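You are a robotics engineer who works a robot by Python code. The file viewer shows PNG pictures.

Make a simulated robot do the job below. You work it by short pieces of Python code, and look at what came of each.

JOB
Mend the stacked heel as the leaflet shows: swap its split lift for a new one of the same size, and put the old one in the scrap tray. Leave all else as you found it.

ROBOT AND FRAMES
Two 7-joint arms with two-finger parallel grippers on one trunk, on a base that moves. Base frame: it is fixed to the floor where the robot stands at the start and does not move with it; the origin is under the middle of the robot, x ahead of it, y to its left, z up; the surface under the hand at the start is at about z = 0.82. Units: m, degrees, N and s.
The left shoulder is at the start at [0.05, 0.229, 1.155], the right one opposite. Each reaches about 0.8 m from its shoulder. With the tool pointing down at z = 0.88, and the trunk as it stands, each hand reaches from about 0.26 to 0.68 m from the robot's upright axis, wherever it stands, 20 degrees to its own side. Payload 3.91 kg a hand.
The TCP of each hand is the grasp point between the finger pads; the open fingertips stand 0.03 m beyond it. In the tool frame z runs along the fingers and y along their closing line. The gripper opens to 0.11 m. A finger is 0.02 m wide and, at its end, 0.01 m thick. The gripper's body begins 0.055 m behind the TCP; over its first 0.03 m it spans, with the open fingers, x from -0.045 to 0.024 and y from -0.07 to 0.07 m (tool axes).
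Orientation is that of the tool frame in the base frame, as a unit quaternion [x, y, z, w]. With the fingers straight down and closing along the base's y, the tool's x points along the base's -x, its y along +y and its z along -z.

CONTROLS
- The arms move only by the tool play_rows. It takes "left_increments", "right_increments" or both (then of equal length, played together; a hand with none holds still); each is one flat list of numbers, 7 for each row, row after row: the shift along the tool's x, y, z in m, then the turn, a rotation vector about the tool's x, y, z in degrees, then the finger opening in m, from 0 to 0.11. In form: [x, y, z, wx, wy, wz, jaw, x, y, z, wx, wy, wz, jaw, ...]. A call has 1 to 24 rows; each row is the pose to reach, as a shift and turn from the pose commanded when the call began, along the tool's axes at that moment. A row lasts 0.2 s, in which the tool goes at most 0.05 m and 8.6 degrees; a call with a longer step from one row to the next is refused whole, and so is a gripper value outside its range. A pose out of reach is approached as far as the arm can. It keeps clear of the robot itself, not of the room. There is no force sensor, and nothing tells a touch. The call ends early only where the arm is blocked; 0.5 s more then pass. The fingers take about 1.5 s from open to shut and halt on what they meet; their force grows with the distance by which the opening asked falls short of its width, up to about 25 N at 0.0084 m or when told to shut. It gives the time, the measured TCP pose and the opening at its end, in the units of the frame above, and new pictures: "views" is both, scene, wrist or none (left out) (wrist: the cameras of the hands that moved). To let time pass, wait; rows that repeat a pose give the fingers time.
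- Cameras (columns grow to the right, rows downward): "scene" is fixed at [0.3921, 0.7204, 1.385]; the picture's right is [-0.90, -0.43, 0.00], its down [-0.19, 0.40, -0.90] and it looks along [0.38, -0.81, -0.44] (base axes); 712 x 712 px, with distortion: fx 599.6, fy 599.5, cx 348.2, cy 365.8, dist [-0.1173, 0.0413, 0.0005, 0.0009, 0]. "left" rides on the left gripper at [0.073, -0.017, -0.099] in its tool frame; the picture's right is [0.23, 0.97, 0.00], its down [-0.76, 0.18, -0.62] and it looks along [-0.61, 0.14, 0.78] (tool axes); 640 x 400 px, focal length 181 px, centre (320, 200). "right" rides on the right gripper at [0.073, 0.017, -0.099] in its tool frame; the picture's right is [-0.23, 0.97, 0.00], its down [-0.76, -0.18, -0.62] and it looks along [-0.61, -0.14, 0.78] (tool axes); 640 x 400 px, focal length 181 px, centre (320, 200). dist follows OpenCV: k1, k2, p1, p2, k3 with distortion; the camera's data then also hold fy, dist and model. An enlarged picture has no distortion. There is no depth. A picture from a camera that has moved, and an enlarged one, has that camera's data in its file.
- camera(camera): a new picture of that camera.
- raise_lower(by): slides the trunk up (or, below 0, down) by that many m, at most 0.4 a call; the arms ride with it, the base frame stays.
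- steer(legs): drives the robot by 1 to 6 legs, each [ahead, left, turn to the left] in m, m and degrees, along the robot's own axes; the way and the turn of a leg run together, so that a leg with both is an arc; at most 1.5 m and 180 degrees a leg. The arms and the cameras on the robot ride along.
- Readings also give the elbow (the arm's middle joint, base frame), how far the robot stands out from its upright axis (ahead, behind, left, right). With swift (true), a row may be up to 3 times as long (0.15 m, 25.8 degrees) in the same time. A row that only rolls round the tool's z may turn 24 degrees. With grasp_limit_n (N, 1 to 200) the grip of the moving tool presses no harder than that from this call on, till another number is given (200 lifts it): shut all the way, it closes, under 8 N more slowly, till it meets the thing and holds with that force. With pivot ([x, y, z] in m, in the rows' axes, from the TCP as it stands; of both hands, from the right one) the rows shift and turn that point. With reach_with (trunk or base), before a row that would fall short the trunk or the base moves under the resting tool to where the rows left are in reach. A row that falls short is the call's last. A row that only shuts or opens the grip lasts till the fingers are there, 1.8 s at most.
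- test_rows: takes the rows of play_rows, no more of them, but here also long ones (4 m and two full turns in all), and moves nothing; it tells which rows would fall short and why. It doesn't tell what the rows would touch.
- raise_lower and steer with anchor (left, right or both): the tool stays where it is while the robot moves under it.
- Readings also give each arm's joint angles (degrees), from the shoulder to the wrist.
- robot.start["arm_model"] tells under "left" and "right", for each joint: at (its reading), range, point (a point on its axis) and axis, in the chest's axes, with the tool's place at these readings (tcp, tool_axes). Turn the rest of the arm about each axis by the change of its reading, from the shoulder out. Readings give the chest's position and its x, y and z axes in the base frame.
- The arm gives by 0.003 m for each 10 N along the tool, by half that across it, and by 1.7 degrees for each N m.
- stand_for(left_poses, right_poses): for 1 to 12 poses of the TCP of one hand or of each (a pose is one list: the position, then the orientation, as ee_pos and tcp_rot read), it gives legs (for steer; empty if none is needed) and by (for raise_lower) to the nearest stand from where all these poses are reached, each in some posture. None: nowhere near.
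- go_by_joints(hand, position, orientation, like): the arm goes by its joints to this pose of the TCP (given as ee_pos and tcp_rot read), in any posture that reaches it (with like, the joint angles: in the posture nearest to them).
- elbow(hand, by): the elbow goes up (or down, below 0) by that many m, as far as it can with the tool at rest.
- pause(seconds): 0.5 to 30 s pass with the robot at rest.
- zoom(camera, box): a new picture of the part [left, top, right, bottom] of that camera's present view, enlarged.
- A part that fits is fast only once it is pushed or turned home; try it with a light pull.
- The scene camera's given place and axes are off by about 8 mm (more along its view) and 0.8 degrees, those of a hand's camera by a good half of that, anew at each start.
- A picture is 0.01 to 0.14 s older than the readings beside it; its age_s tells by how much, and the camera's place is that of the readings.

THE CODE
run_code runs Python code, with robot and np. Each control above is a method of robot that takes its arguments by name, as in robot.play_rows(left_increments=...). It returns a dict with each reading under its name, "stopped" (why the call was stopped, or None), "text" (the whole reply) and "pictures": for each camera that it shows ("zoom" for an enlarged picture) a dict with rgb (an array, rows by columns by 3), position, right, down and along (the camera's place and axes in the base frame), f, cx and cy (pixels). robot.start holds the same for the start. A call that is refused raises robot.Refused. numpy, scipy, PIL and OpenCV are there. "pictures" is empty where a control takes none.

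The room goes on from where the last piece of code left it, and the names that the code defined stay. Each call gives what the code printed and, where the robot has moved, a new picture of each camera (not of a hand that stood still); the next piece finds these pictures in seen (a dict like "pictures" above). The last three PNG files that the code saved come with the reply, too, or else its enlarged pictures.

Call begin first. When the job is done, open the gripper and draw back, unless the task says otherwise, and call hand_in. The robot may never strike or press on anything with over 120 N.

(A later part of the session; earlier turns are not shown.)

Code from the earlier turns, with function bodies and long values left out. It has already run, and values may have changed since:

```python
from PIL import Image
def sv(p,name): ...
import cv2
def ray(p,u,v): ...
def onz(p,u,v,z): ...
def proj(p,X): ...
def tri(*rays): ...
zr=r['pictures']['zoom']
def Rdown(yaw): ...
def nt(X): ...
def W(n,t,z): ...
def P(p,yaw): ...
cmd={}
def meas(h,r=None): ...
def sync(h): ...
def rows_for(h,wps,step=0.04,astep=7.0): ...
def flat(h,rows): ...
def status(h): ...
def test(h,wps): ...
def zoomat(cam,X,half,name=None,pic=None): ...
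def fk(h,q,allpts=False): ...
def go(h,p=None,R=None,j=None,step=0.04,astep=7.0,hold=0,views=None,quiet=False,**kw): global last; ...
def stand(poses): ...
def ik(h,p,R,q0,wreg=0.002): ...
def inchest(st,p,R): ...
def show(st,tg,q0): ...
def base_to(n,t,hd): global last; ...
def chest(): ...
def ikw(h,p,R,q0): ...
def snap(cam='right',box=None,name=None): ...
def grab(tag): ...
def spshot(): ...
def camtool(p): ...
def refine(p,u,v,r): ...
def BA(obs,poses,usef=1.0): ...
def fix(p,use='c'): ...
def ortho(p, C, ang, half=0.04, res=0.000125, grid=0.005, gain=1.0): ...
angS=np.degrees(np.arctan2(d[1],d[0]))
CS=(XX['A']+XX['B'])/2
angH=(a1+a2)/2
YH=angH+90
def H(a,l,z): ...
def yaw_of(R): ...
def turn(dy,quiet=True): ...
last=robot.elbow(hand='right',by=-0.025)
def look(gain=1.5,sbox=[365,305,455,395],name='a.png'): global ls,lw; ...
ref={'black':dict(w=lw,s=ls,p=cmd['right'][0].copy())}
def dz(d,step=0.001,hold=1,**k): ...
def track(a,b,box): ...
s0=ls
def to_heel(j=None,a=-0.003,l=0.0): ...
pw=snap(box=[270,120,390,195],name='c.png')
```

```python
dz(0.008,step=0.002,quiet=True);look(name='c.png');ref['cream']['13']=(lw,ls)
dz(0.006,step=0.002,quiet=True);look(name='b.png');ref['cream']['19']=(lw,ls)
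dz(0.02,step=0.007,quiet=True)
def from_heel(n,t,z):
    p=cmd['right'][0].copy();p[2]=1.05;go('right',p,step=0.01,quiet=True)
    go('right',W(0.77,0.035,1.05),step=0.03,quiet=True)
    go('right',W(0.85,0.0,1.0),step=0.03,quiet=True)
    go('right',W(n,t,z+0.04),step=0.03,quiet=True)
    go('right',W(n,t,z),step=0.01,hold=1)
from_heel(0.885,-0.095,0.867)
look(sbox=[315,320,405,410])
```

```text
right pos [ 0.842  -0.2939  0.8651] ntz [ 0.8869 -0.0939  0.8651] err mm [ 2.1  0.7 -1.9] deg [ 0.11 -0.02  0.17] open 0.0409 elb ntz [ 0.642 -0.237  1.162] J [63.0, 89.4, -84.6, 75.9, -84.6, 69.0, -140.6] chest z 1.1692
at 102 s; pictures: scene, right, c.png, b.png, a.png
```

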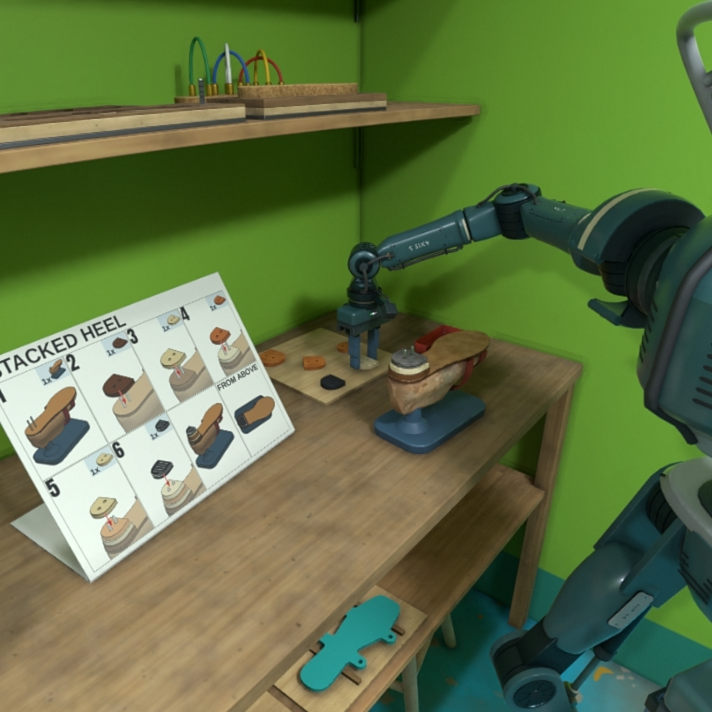

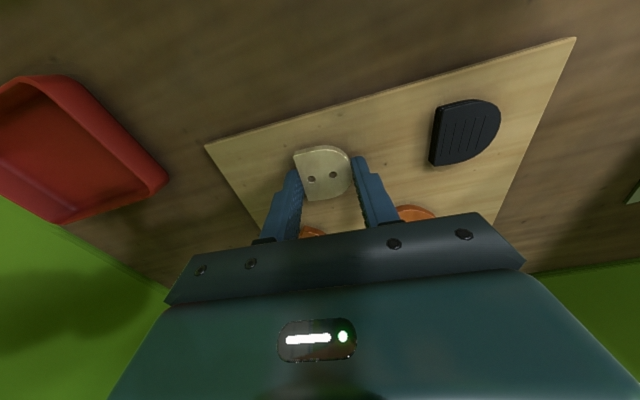

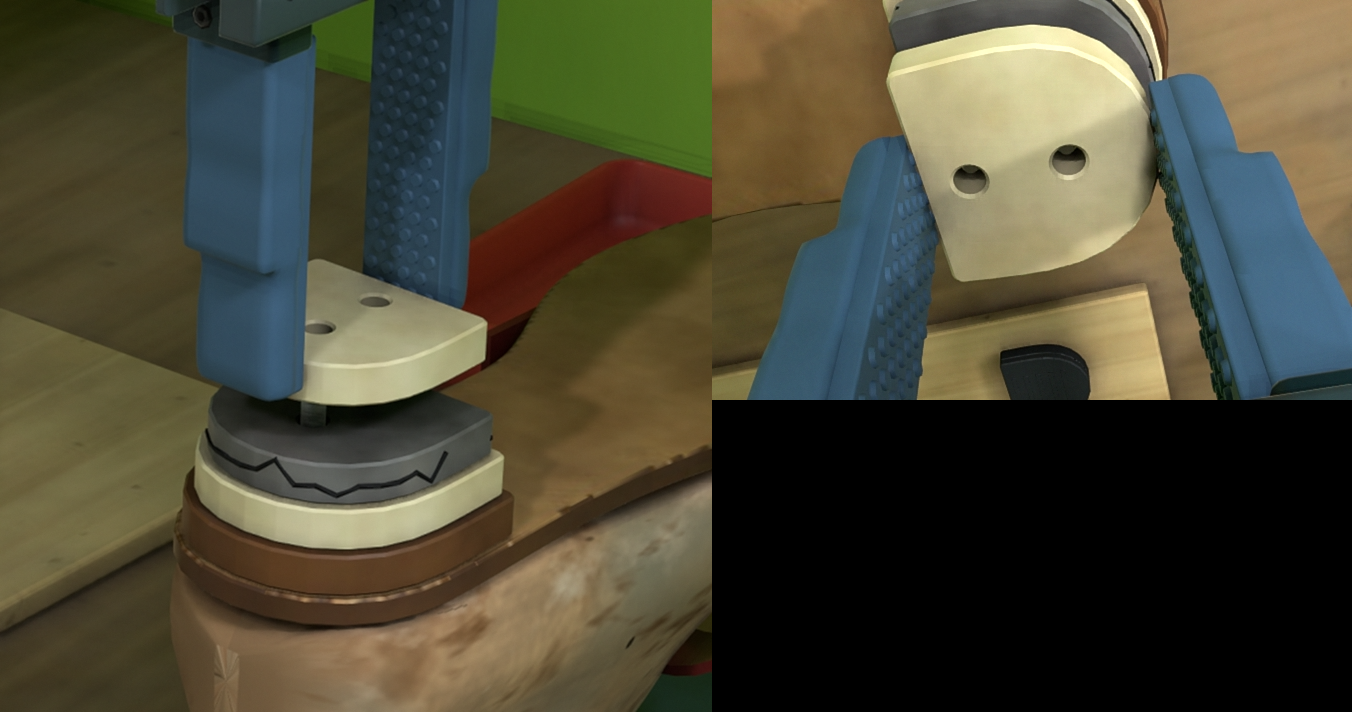

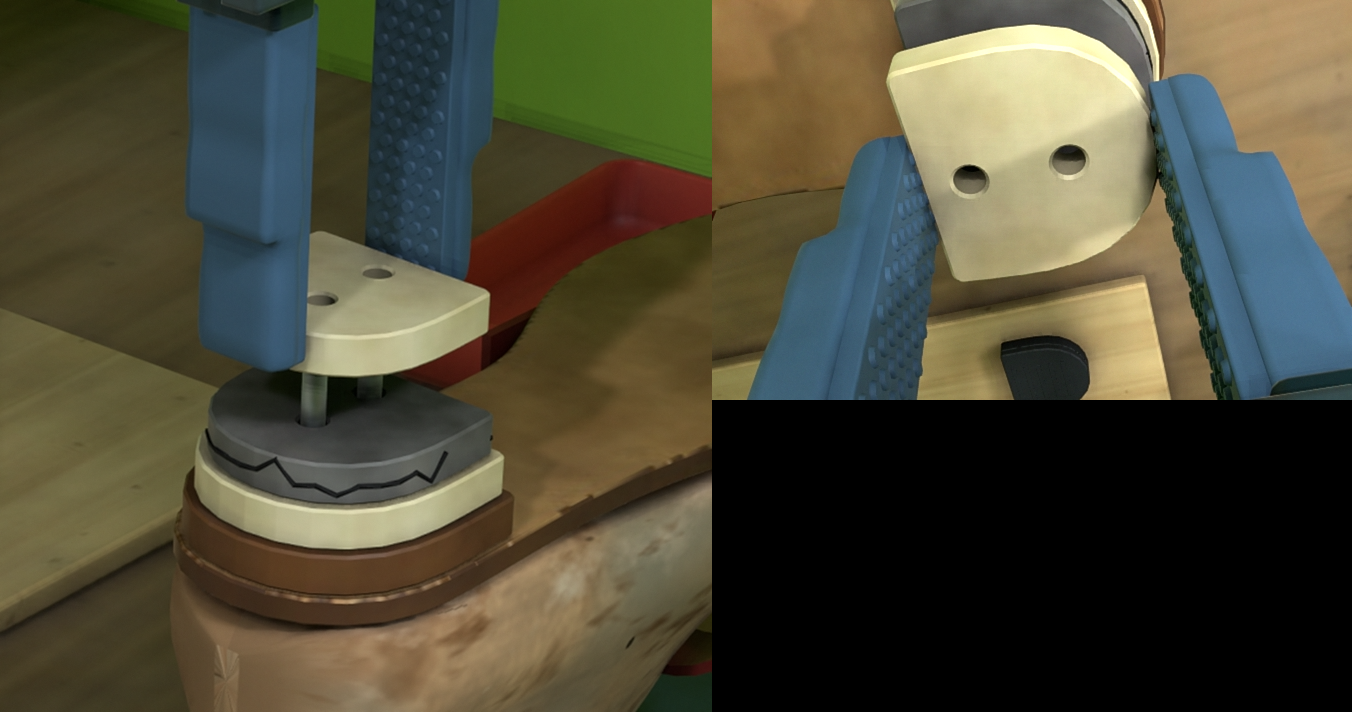

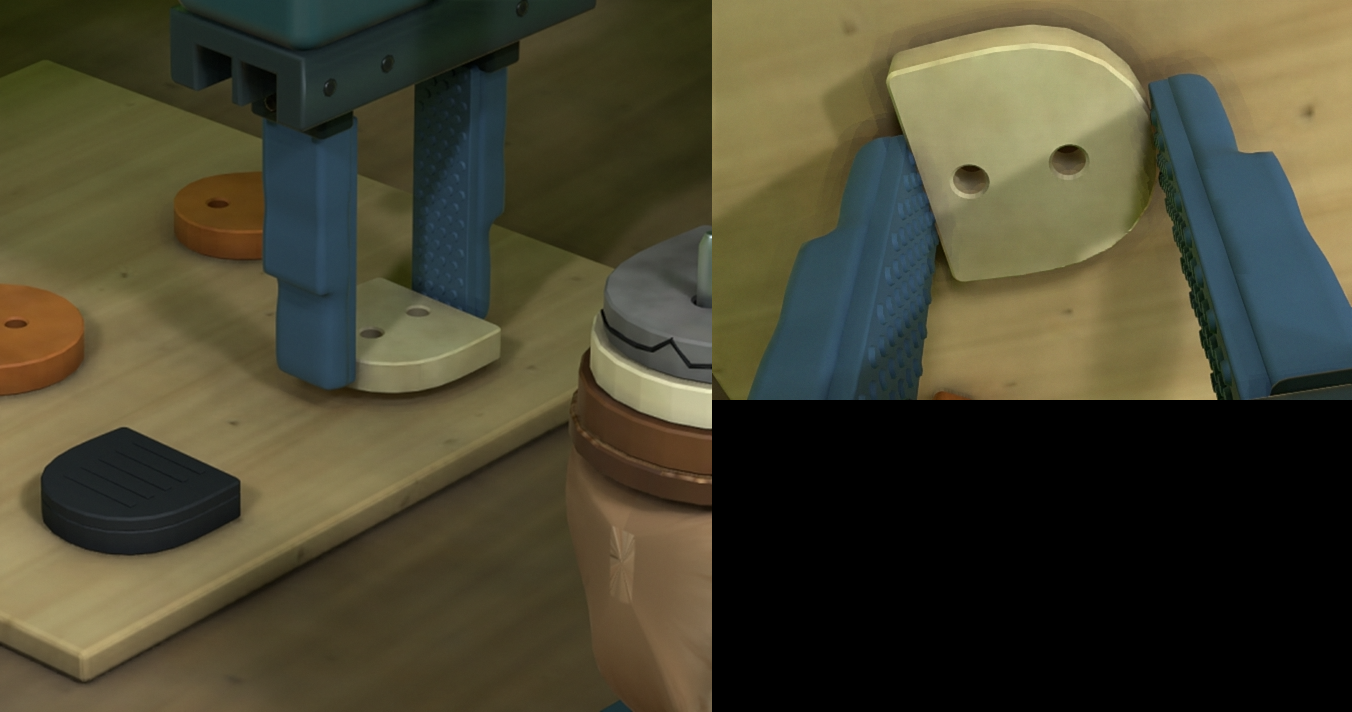

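```python
def settle(sbox,tbox,n=5,st=0.0015,thr=2.0):
    s0=snap('scene',sbox);prev=0
    for i in range(n):
        dz(-st,step=st,hold=1,quiet=True)
        s=snap('scene',sbox);t=track(s0,s,tbox);print(round(cmd['right'][0][2],4),last['right_ee_pos'],t)
        if t[1]-prev<thr and i>0: return True
        prev=t[1]
    return False
ok=settle([315,320,405,410],(360,285,490,370))
if ok:
    dz(0.001,quiet=True)
    go('right',j=0.06,hold=1,quiet=True)
    ref['cream']['park']=cmd['right'][0].copy();ref['cream']['parkw']=snap(box=[255,140,395,227],name='c.png')
    dz(0.03,step=0.01,quiet=True)
    to_heel(j=0.065)
    pw=snap(box=[270,110,390,185])
    go('right',H(-0.003,-0.0005,0.999),step=0.008,hold=1)
    go('right',j=0.056,hold=1,quiet=True)
    look()
    Image.fromarray(np.hstack([ortho(fix(lw),H(0,0,0.9755),angH,gain=1.3),ortho(fix(pw),H(0,0,0.9755),angH,gain=1.3)])).save('b.png')
```

```text
0.8655 [0.8408, -0.2946, 0.8639] (-1.9, 5.2, 1.0)
0.864 [0.8414, -0.2944, 0.8638] (-2.0, 9.2, 0.99)
0.8625 [0.8405, -0.2939, 0.8621] (-1.7, 12.2, 0.99)
0.861 [0.8405, -0.2939, 0.862] (-1.9, 12.5, 0.99)
right pos [ 0.6755 -0.0888  1.0507] ntz [0.6779 0.0678 1.0507] err mm [1.5 0.6 0.7] deg [-0.04 -0.23  0.06] open 0.0652 elb ntz [ 0.652 -0.226  1.171] J [76.9, 87.0, -61.8, 126.3, -81.5, 102.5, -86.0] chest z 1.1692
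right pos [ 0.6742 -0.0894  0.9977] ntz [0.6768 0.0669 0.9977] err mm [ 0.7 -0.2 -1.3] deg [-0.   -0.    0.17] open 0.0652 elb ntz [ 0.646 -0.234  1.17 ] J [70.5, 88.7, -66.4, 127.9, -87.7, 93.4, -86.9] chest z 1.1692
at 113 s; pictures: scene, right, c.png, a.png, b.png
```

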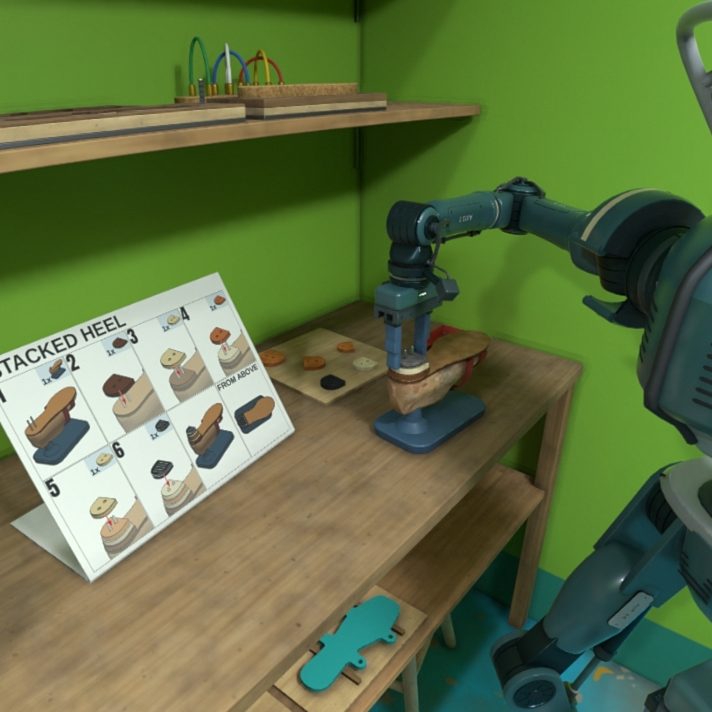

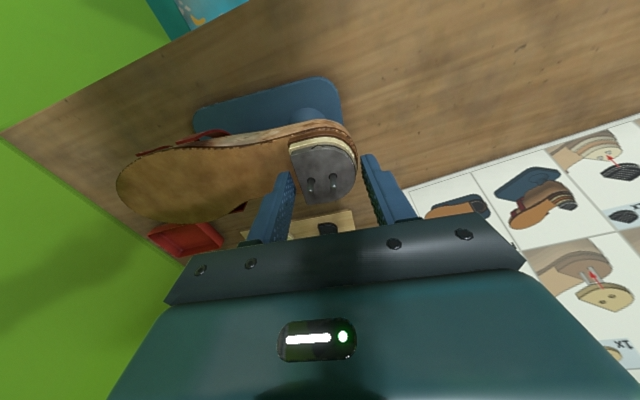

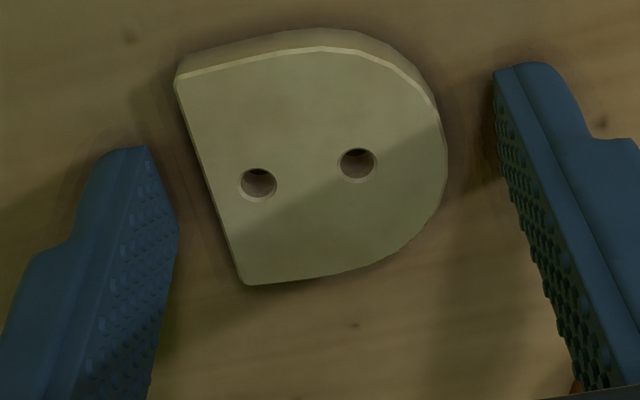

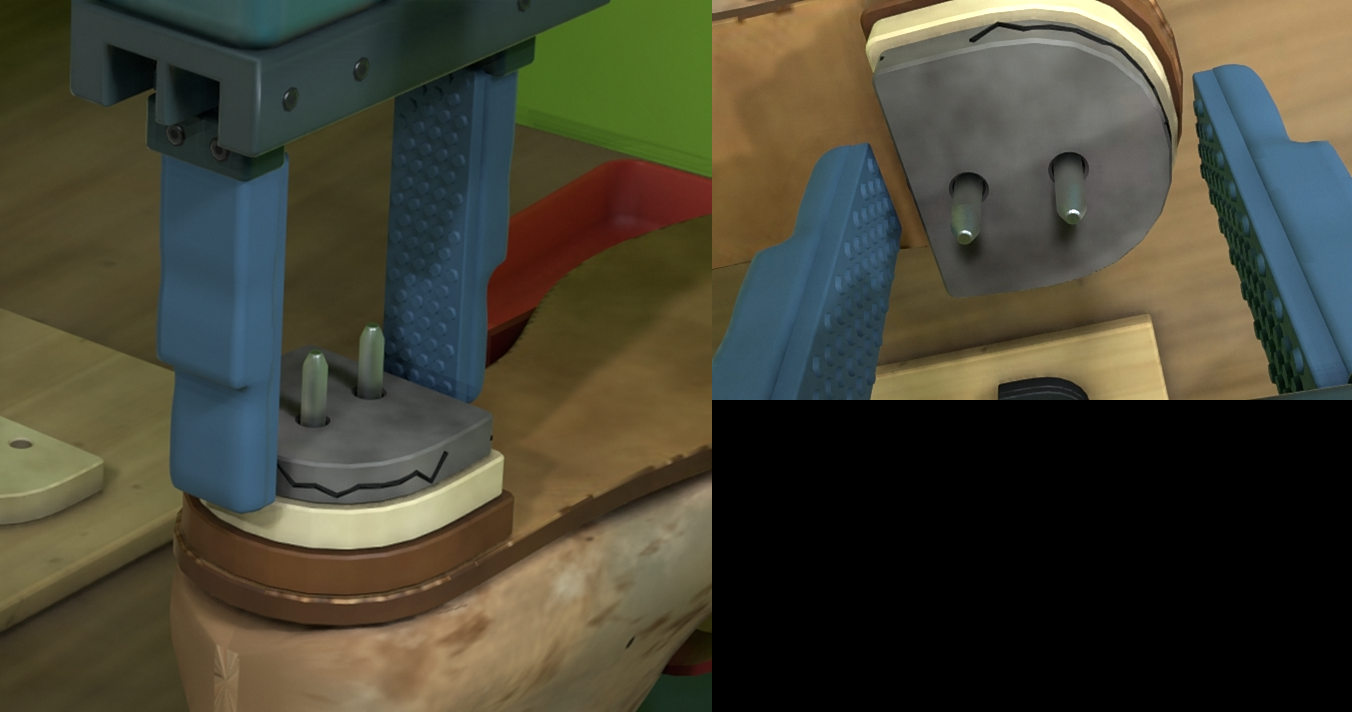

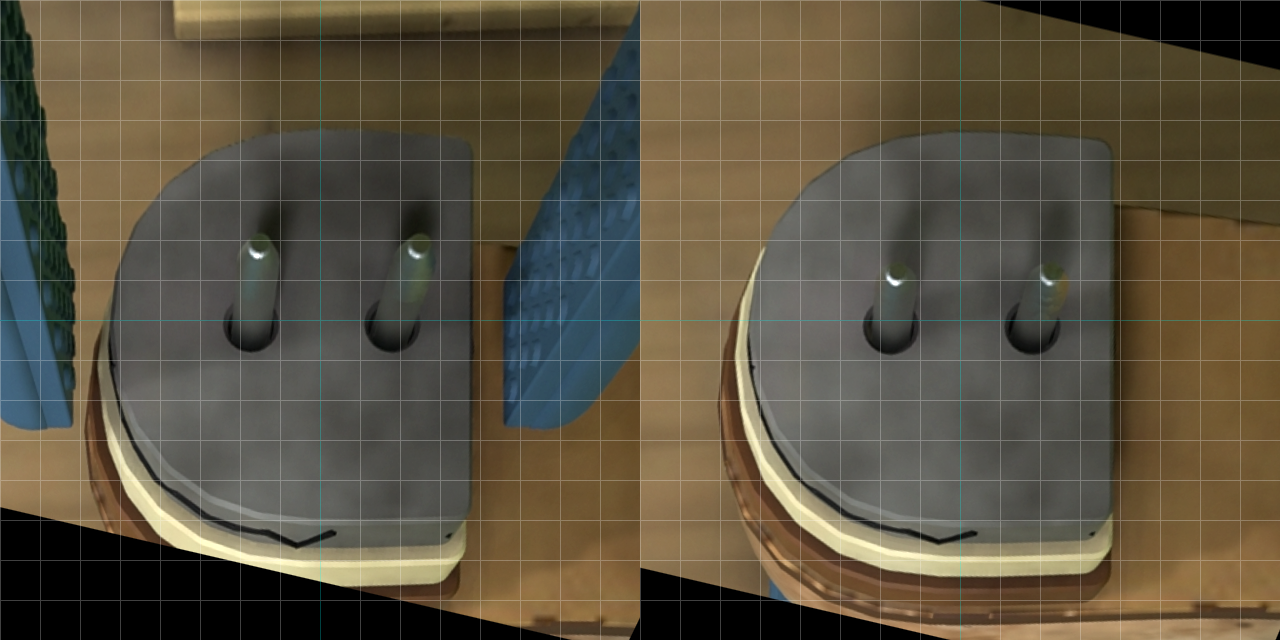

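```python
go('right',H(-0.003,-0.0005,1.0),hold=1,quiet=True)
go('right',j=0.0,hold=2)
look(name='c.png');ref['grey']=dict(w=lw,s=ls,p=cmd['right'][0].copy())
dz(0.006,step=0.0015)
look(name='b.png')
dz(0.014,step=0.002)
look();ref['grey']['20']=(lw,ls)
```

```text
right pos [ 0.6738 -0.0899  0.9989] ntz [0.6765 0.0663 0.9989] err mm [ 0.3 -0.7 -1.1] deg [-0.   -0.    0.17] open 0.0454 elb ntz [ 0.646 -0.234  1.17 ] J [70.6, 88.7, -66.2, 127.9, -87.6, 93.6, -86.9] chest z 1.1692
right pos [ 0.6728 -0.0893  1.0051] ntz [0.6754 0.0667 1.0051] err mm [-0.7 -0.1 -0.9] deg [-0.   -0.    0.17] open 0.0454 elb ntz [ 0.644 -0.233  1.173] J [71.2, 88.7, -65.5, 127.8, -86.8, 94.6, -86.9] chest z 1.1692
right pos [ 0.675  -0.0896  1.0188] ntz [0.6776 0.0669 1.0188] err mm [ 1.5 -0.4 -1.2] deg [-0.   -0.    0.17] open 0.0454 elb ntz [ 0.647 -0.229  1.168] J [72.5, 88.2, -63.8, 127.4, -85.1, 97.1, -86.7] chest z 1.1692
at 118 s; pictures: scene, right, c.png, b.png, a.png
```

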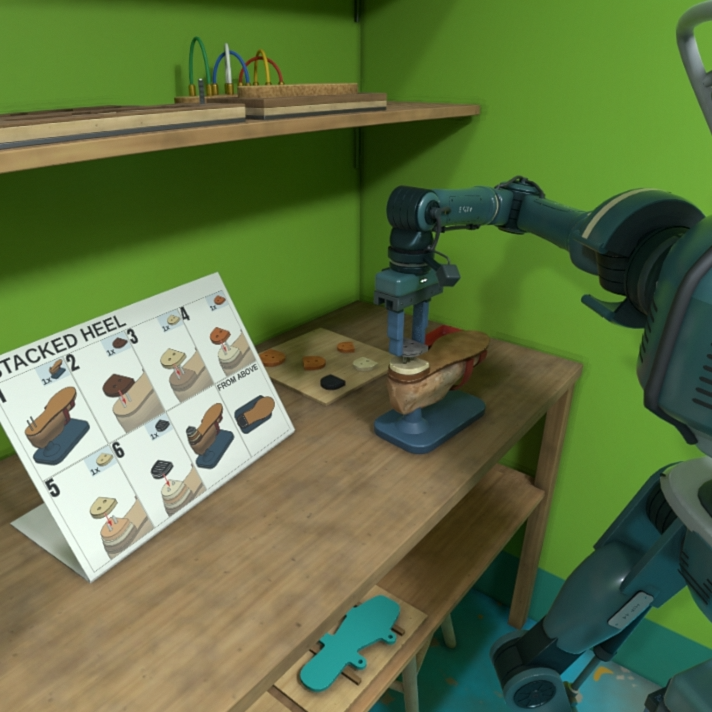

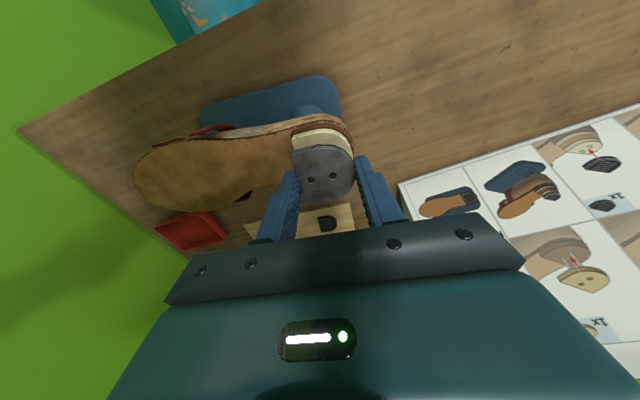

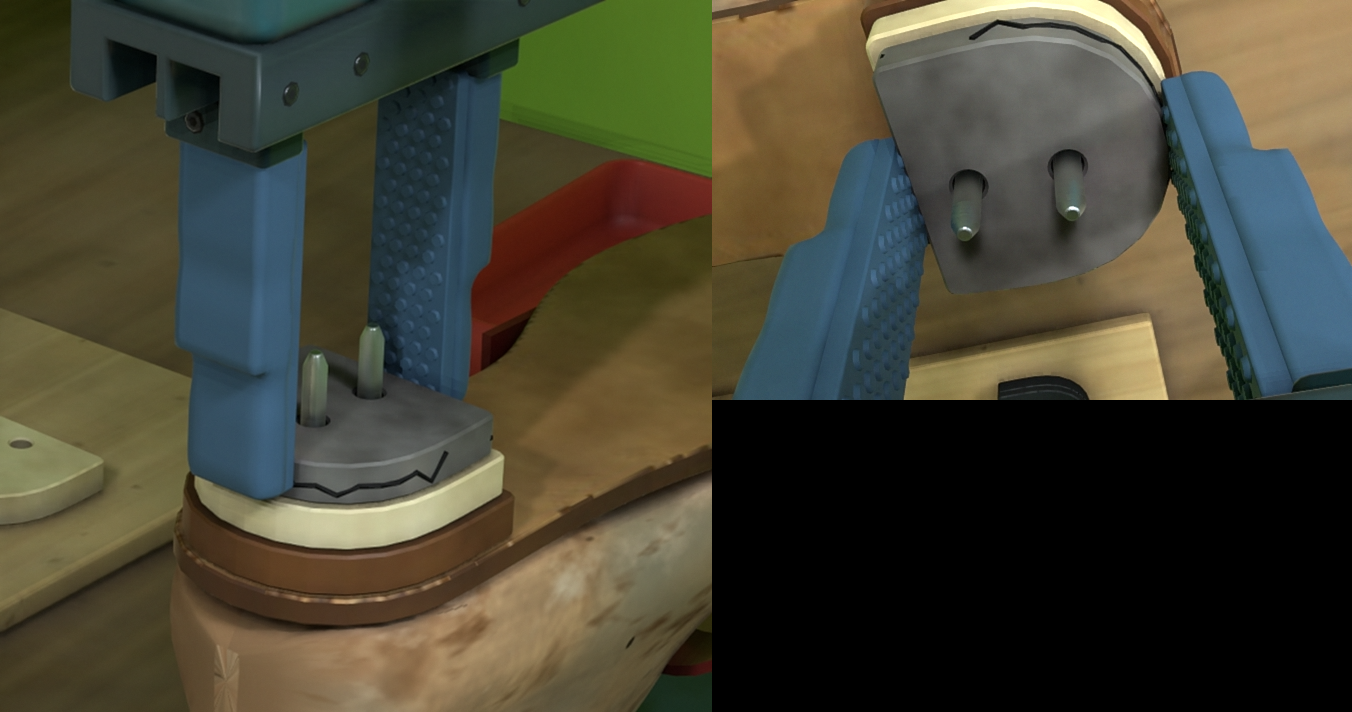

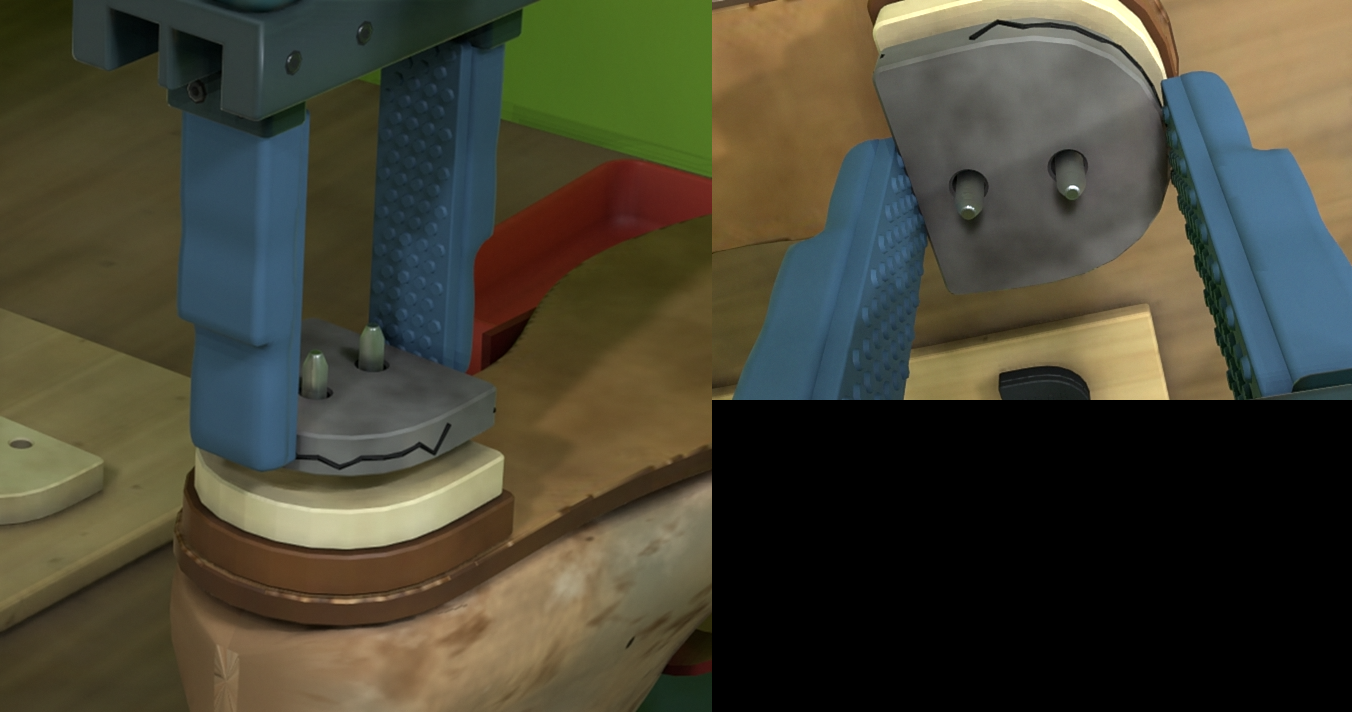

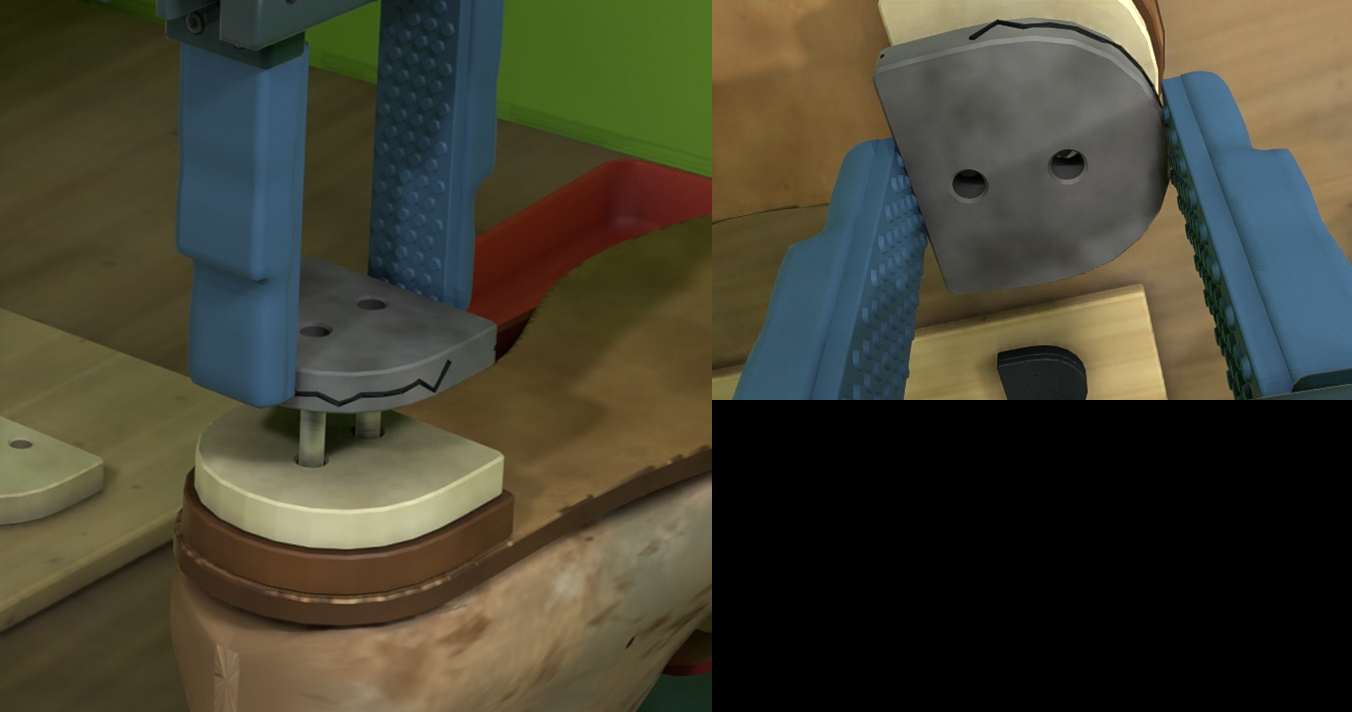

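```python
dz(0.008,step=0.002,quiet=True);look(name='b.png');ref['grey']['28']=(lw,ls)
p=cmd['right'][0].copy();p[2]=1.055;go('right',p,step=0.007,quiet=True)
go('right',W(0.77,0.035,1.05),step=0.03,quiet=True)
go('right',W(0.85,-0.03,1.0),step=0.03,quiet=True)
turn(-193.2-YH)
go('right',W(0.84,-0.15,1.0),step=0.03)
go('right',W(0.82,-0.24,0.98),step=0.03,hold=1)
tw=snap(name='a.png')
```

```text
right pos [ 0.8224 -0.2229  1.    ] ntz [ 0.8516 -0.0292  1.    ] err mm [1.7 0.4 0. ] deg [ 0.23 -0.03  0.23] open 0.0454 elb ntz [ 0.636 -0.241  1.175] J [60.5, 91.3, -57.8, 91.1, -89.2, 92.6, 48.4] chest z 1.1692
right pos [ 0.7827 -0.3386  0.9992] ntz [ 0.8393 -0.1509  0.9992] err mm [-0.9 -0.7 -0.8] deg [ 0.21 -0.14  0.23] open 0.0454 elb ntz [ 0.576 -0.288  1.224] J [57.4, 108.7, -65.6, 90.7, -79.9, 83.0, 31.8] chest z 1.1692
right pos [ 0.744  -0.4223  0.9777] ntz [ 0.8208 -0.2412  0.9777] err mm [ 0.5 -1.4 -2.3] deg [ 0.21 -0.14 -0.13] open 0.0454 elb ntz [ 0.536 -0.314  1.238] J [59.3, 117.7, -77.6, 87.9, -75.0, 75.5, 18.4] chest z 1.1693
at 128 s; pictures: scene, right, b.png, a.png
```

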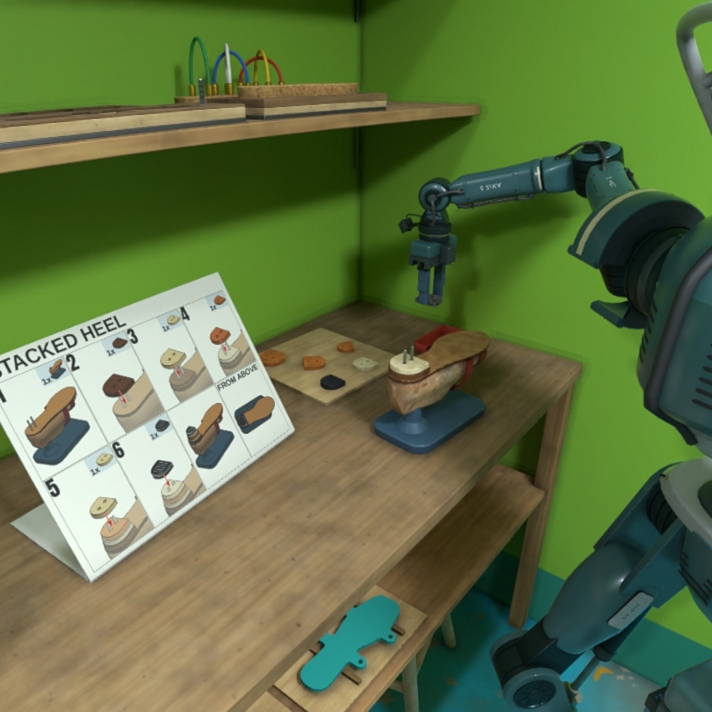

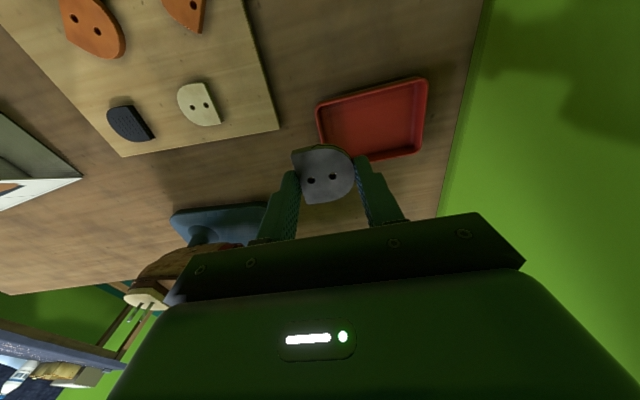

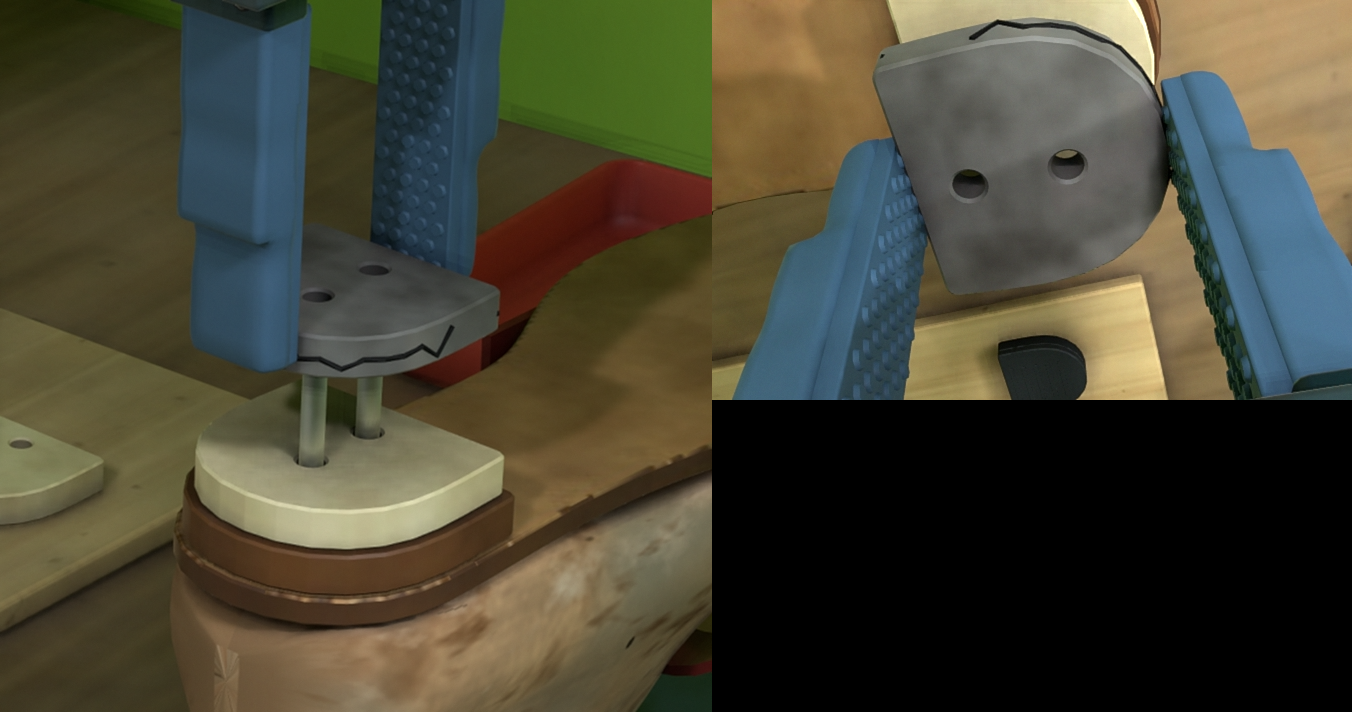

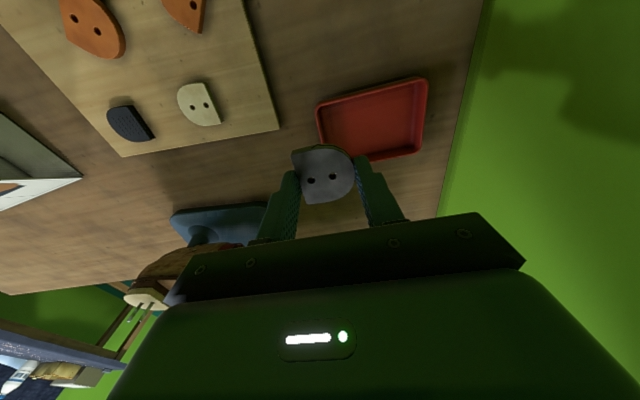

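```python
f=fix(tw)
for zz in (0.84,0.845):
    print([np.round(nt(onz(f,*uv,zz)),3) for uv in ((315,104),(429,77),(421,151))])
print(nt(tri(ray(f,421,151),ray(zr,64,220))[0]),nt(tri(ray(f,315,104),ray(zr,181,293))[0]),nt(tri(ray(f,429,77),ray(zr,73,293))[0]))
c1=onz(f,315,104,0.843);c3=onz(f,421,151,0.843);TC=(c1+c3)/2;print(nt(TC))
go('right',[TC[0],TC[1],0.95],step=0.02)
go('right',[TC[0],TC[1],0.89],step=0.02,hold=1)
tw=snap(box=[200,70,440,220]);sv(tw,'a.png')
```

```text
[array([ 0.853, -0.236,  0.84 ]), array([ 0.85 , -0.364,  0.84 ]), array([ 0.763, -0.365,  0.84 ])]
[array([ 0.854, -0.237,  0.845]), array([ 0.851, -0.362,  0.845]), array([ 0.766, -0.362,  0.845])]
[ 0.7632 -0.3573  0.8383] [ 0.8556 -0.2308  0.8502] [ 0.8532 -0.3545  0.8554]
[ 0.8091 -0.3     0.843 ]
right pos [ 0.7204 -0.4746  0.948 ] ntz [ 0.8097 -0.2976  0.948 ] err mm [ 1.2  2.2 -2. ] deg [ 0.1  -0.13 -0.13] open 0.0454 elb ntz [ 0.525 -0.322  1.232] J [61.9, 119.8, -87.3, 82.2, -72.5, 70.6, 8.3] chest z 1.1685
right pos [ 0.7215 -0.4761  0.8883] ntz [ 0.8112 -0.2988  0.8883] err mm [ 2.3  0.7 -1.7] deg [ 0.1  -0.13 -0.13] open 0.0454 elb ntz [ 0.546 -0.315  1.22 ] J [62.4, 115.1, -97.3, 79.6, -70.6, 61.0, 7.3] chest z 1.1685
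at 131 s; pictures: scene, right, a.png
```

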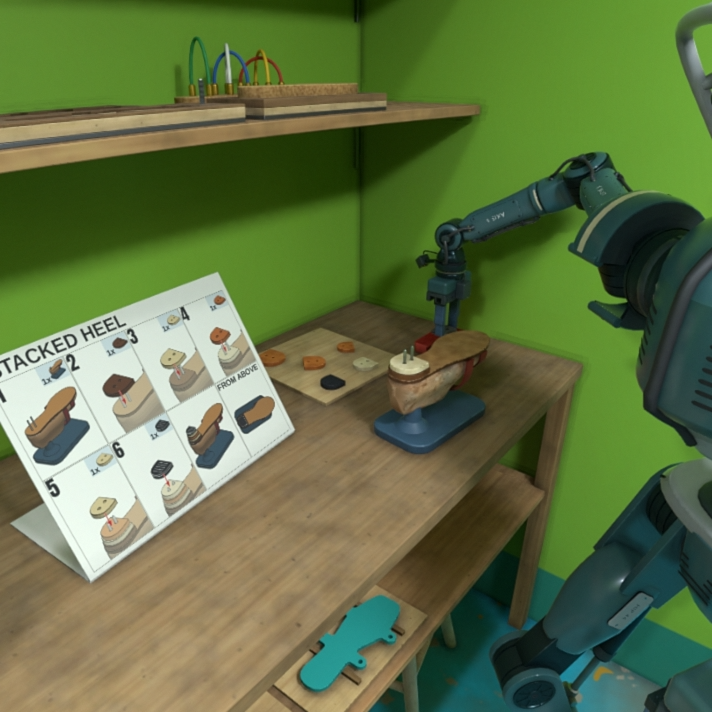

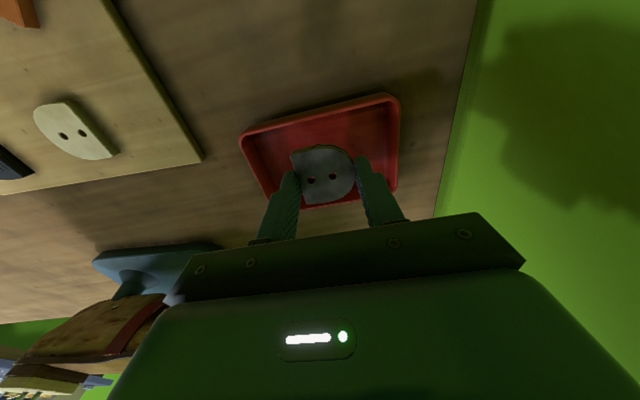

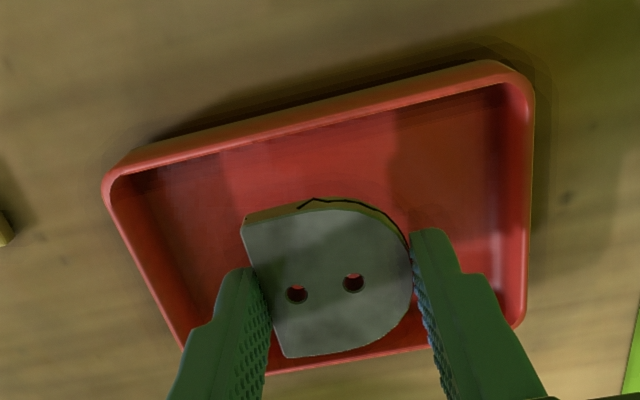

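```python
go('right',[TC[0],TC[1],0.866],step=0.008,hold=1)
s=snap('scene',[405,265,495,355],'b.png')
ok=settle([405,265,495,355],(200,150,480,400),n=6,thr=1.5)
print(ok)
if ok:
    dz(0.001,quiet=True)
    go('right',j=0.06,hold=1,quiet=True)
    dz(0.07,step=0.015,hold=1)
tw=snap(box=[200,70,440,220]);sv(tw,'a.png')
```

```text
right pos [ 0.7202 -0.4767  0.8643] ntz [ 0.81   -0.2996  0.8643] err mm [ 1.   0.1 -1.7] deg [ 0.1  -0.13 -0.13] open 0.0454 elb ntz [ 0.554 -0.311  1.212] J [62.6, 112.9, -101.4, 78.2, -69.2, 57.1, 6.5] chest z 1.1685
0.8645 [0.7205, -0.4766, 0.8635] (0.1, 4.1, 1.0)
0.863 [0.7208, -0.477, 0.8619] (-0.3, 9.7, 0.99)
0.8615 [0.7195, -0.4774, 0.8601] (-0.5, 14.7, 0.99)
0.86 [0.7202, -0.4766, 0.8586] (-1.0, 19.7, 0.99)
0.8585 [0.7194, -0.476, 0.857] (-1.0, 22.4, 0.99)
0.857 [0.7194, -0.476, 0.8568] (-1.5, 25.4, 0.98)
False
at 135 s; pictures: scene, right, b.png, a.png
```

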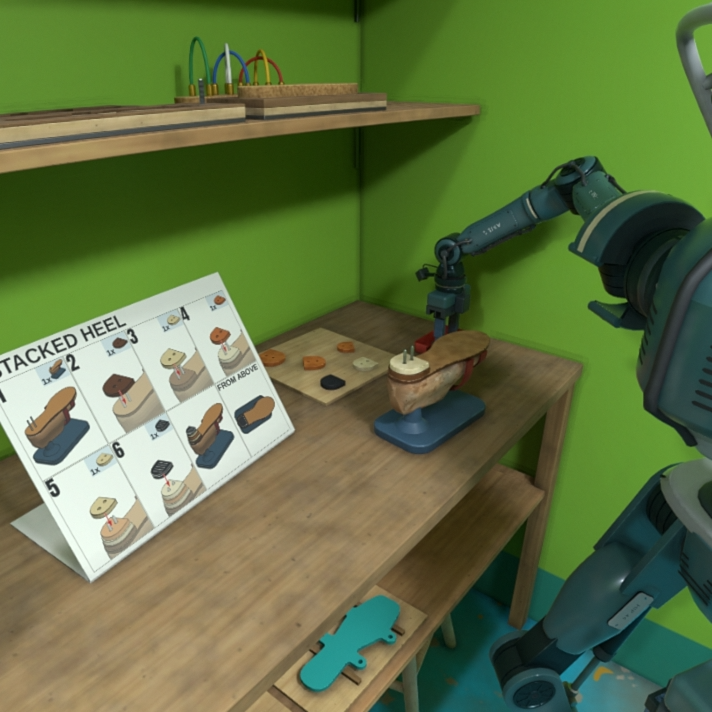

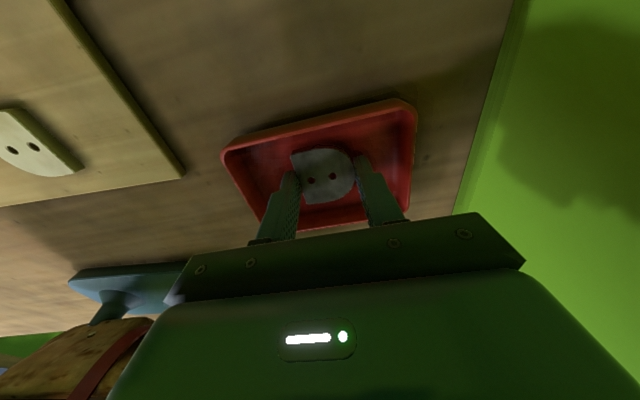

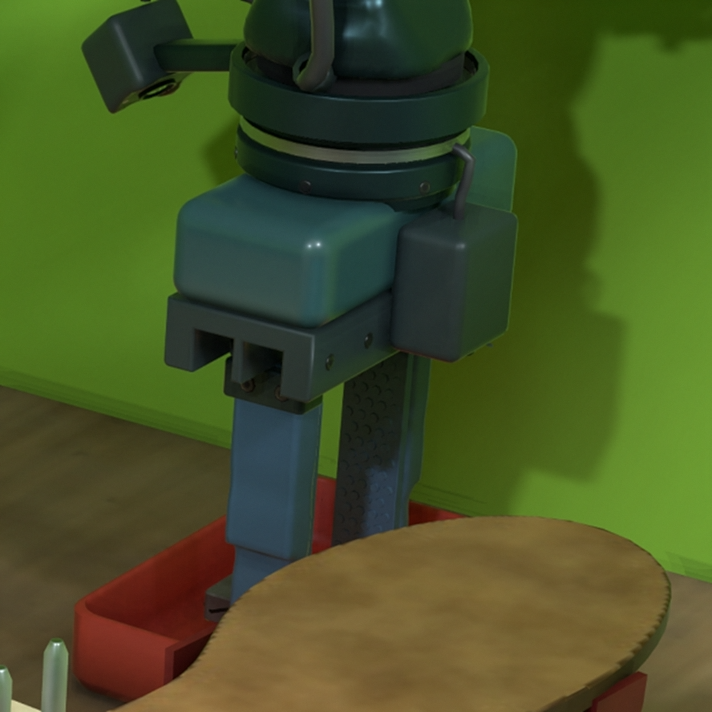

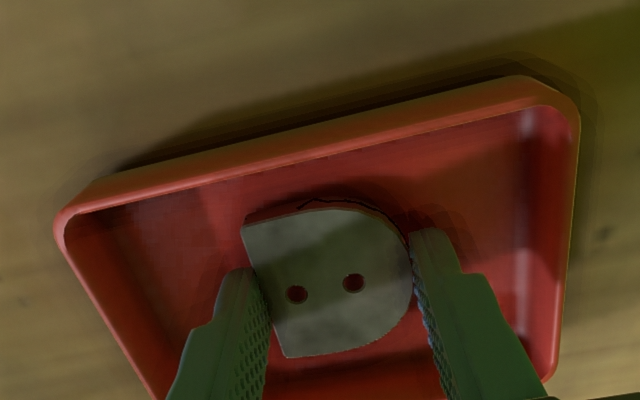

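```python
ok=settle([405,265,495,355],(200,200,480,450),n=2,st=0.001,thr=1.5)
print(ok)
if ok:
    dz(0.0015,quiet=True)
    go('right',j=0.06,hold=1,quiet=True)
    dz(0.07,step=0.015,hold=1)
tw=snap(box=[200,70,440,220]);sv(tw,'a.png')
```

```text
0.856 [0.7194, -0.476, 0.8568] (-0.0, 0.4, 1.0)
0.855 [0.7194, -0.476, 0.8568] (-0.1, 0.5, 0.99)
True
right pos [ 0.72   -0.4778  0.9236] ntz [ 0.8101 -0.3008  0.9236] err mm [ 0.8 -1.  -2.9] deg [ 0.37  0.19 -0.01] open 0.0605 elb ntz [ 0.533 -0.319  1.228] J [63.9, 117.7, -92.8, 80.8, -72.5, 66.9, 7.8] chest z 1.1738
at 139 s; pictures: scene, right, a.png
```

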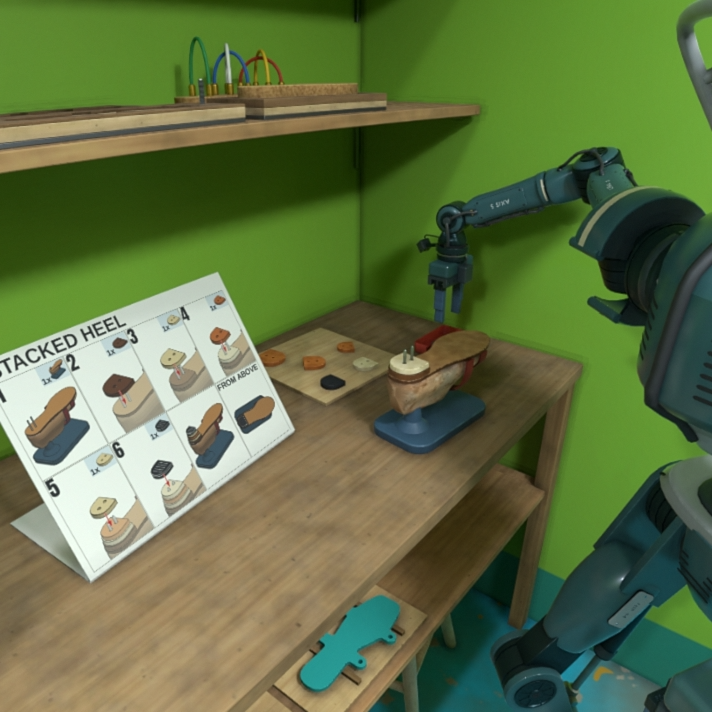

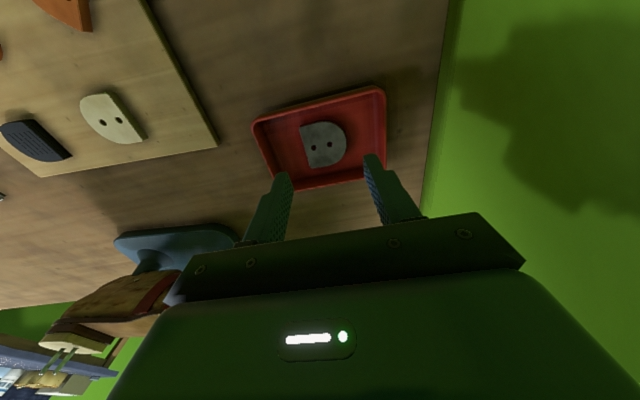

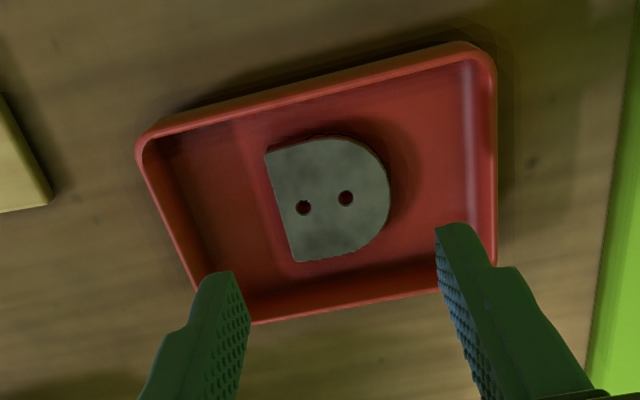

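```python
go('right',W(0.83,-0.25,0.97),step=0.03,quiet=True)
go('right',W(0.92,-0.08,0.95),step=0.03,quiet=True)
AS=np.array([np.cos(np.radians(angS)),np.sin(np.radians(angS)),0]);LS=np.array([-AS[1],AS[0],0])
def SP(a,l,z):
    p=CS+a*AS+l*LS;return np.array([p[0],p[1],z])
turn((angS+90-360)-(-193.2))
go('right',SP(-0.0032,0,0.92),step=0.03,j=0.062,quiet=True)
go('right',SP(-0.0032,0,0.88),step=0.015,hold=1)
look(sbox=[270,310,360,400])
Image.fromarray(ortho(fix(lw),CS,angS,gain=1.5)).save('b.png')
```

```text
right pos [ 0.8782 -0.2871  0.9485] ntz [ 0.9206 -0.079   0.9485] err mm [ 0.8  0.9 -1.5] deg [ 0.3  -0.16 -0.21] open 0.0605 elb ntz [ 0.653 -0.218  1.156] J [58.6, 85.2, -61.1, 68.6, -91.3, 86.7, 74.8] chest z 1.1704
right pos [ 0.9372 -0.2571  0.8774] ntz [ 0.9711 -0.0363  0.8774] err mm [ 0.4 -0.1 -2.6] deg [ 0.36 -0.06 -0.11] open 0.0622 elb ntz [ 0.69  -0.13   1.113] J [60.7, 65.5, -61.5, 41.5, -98.6, 82.1, 65.7] chest z 1.174
at 145 s; pictures: scene, right, a.png, b.png
```

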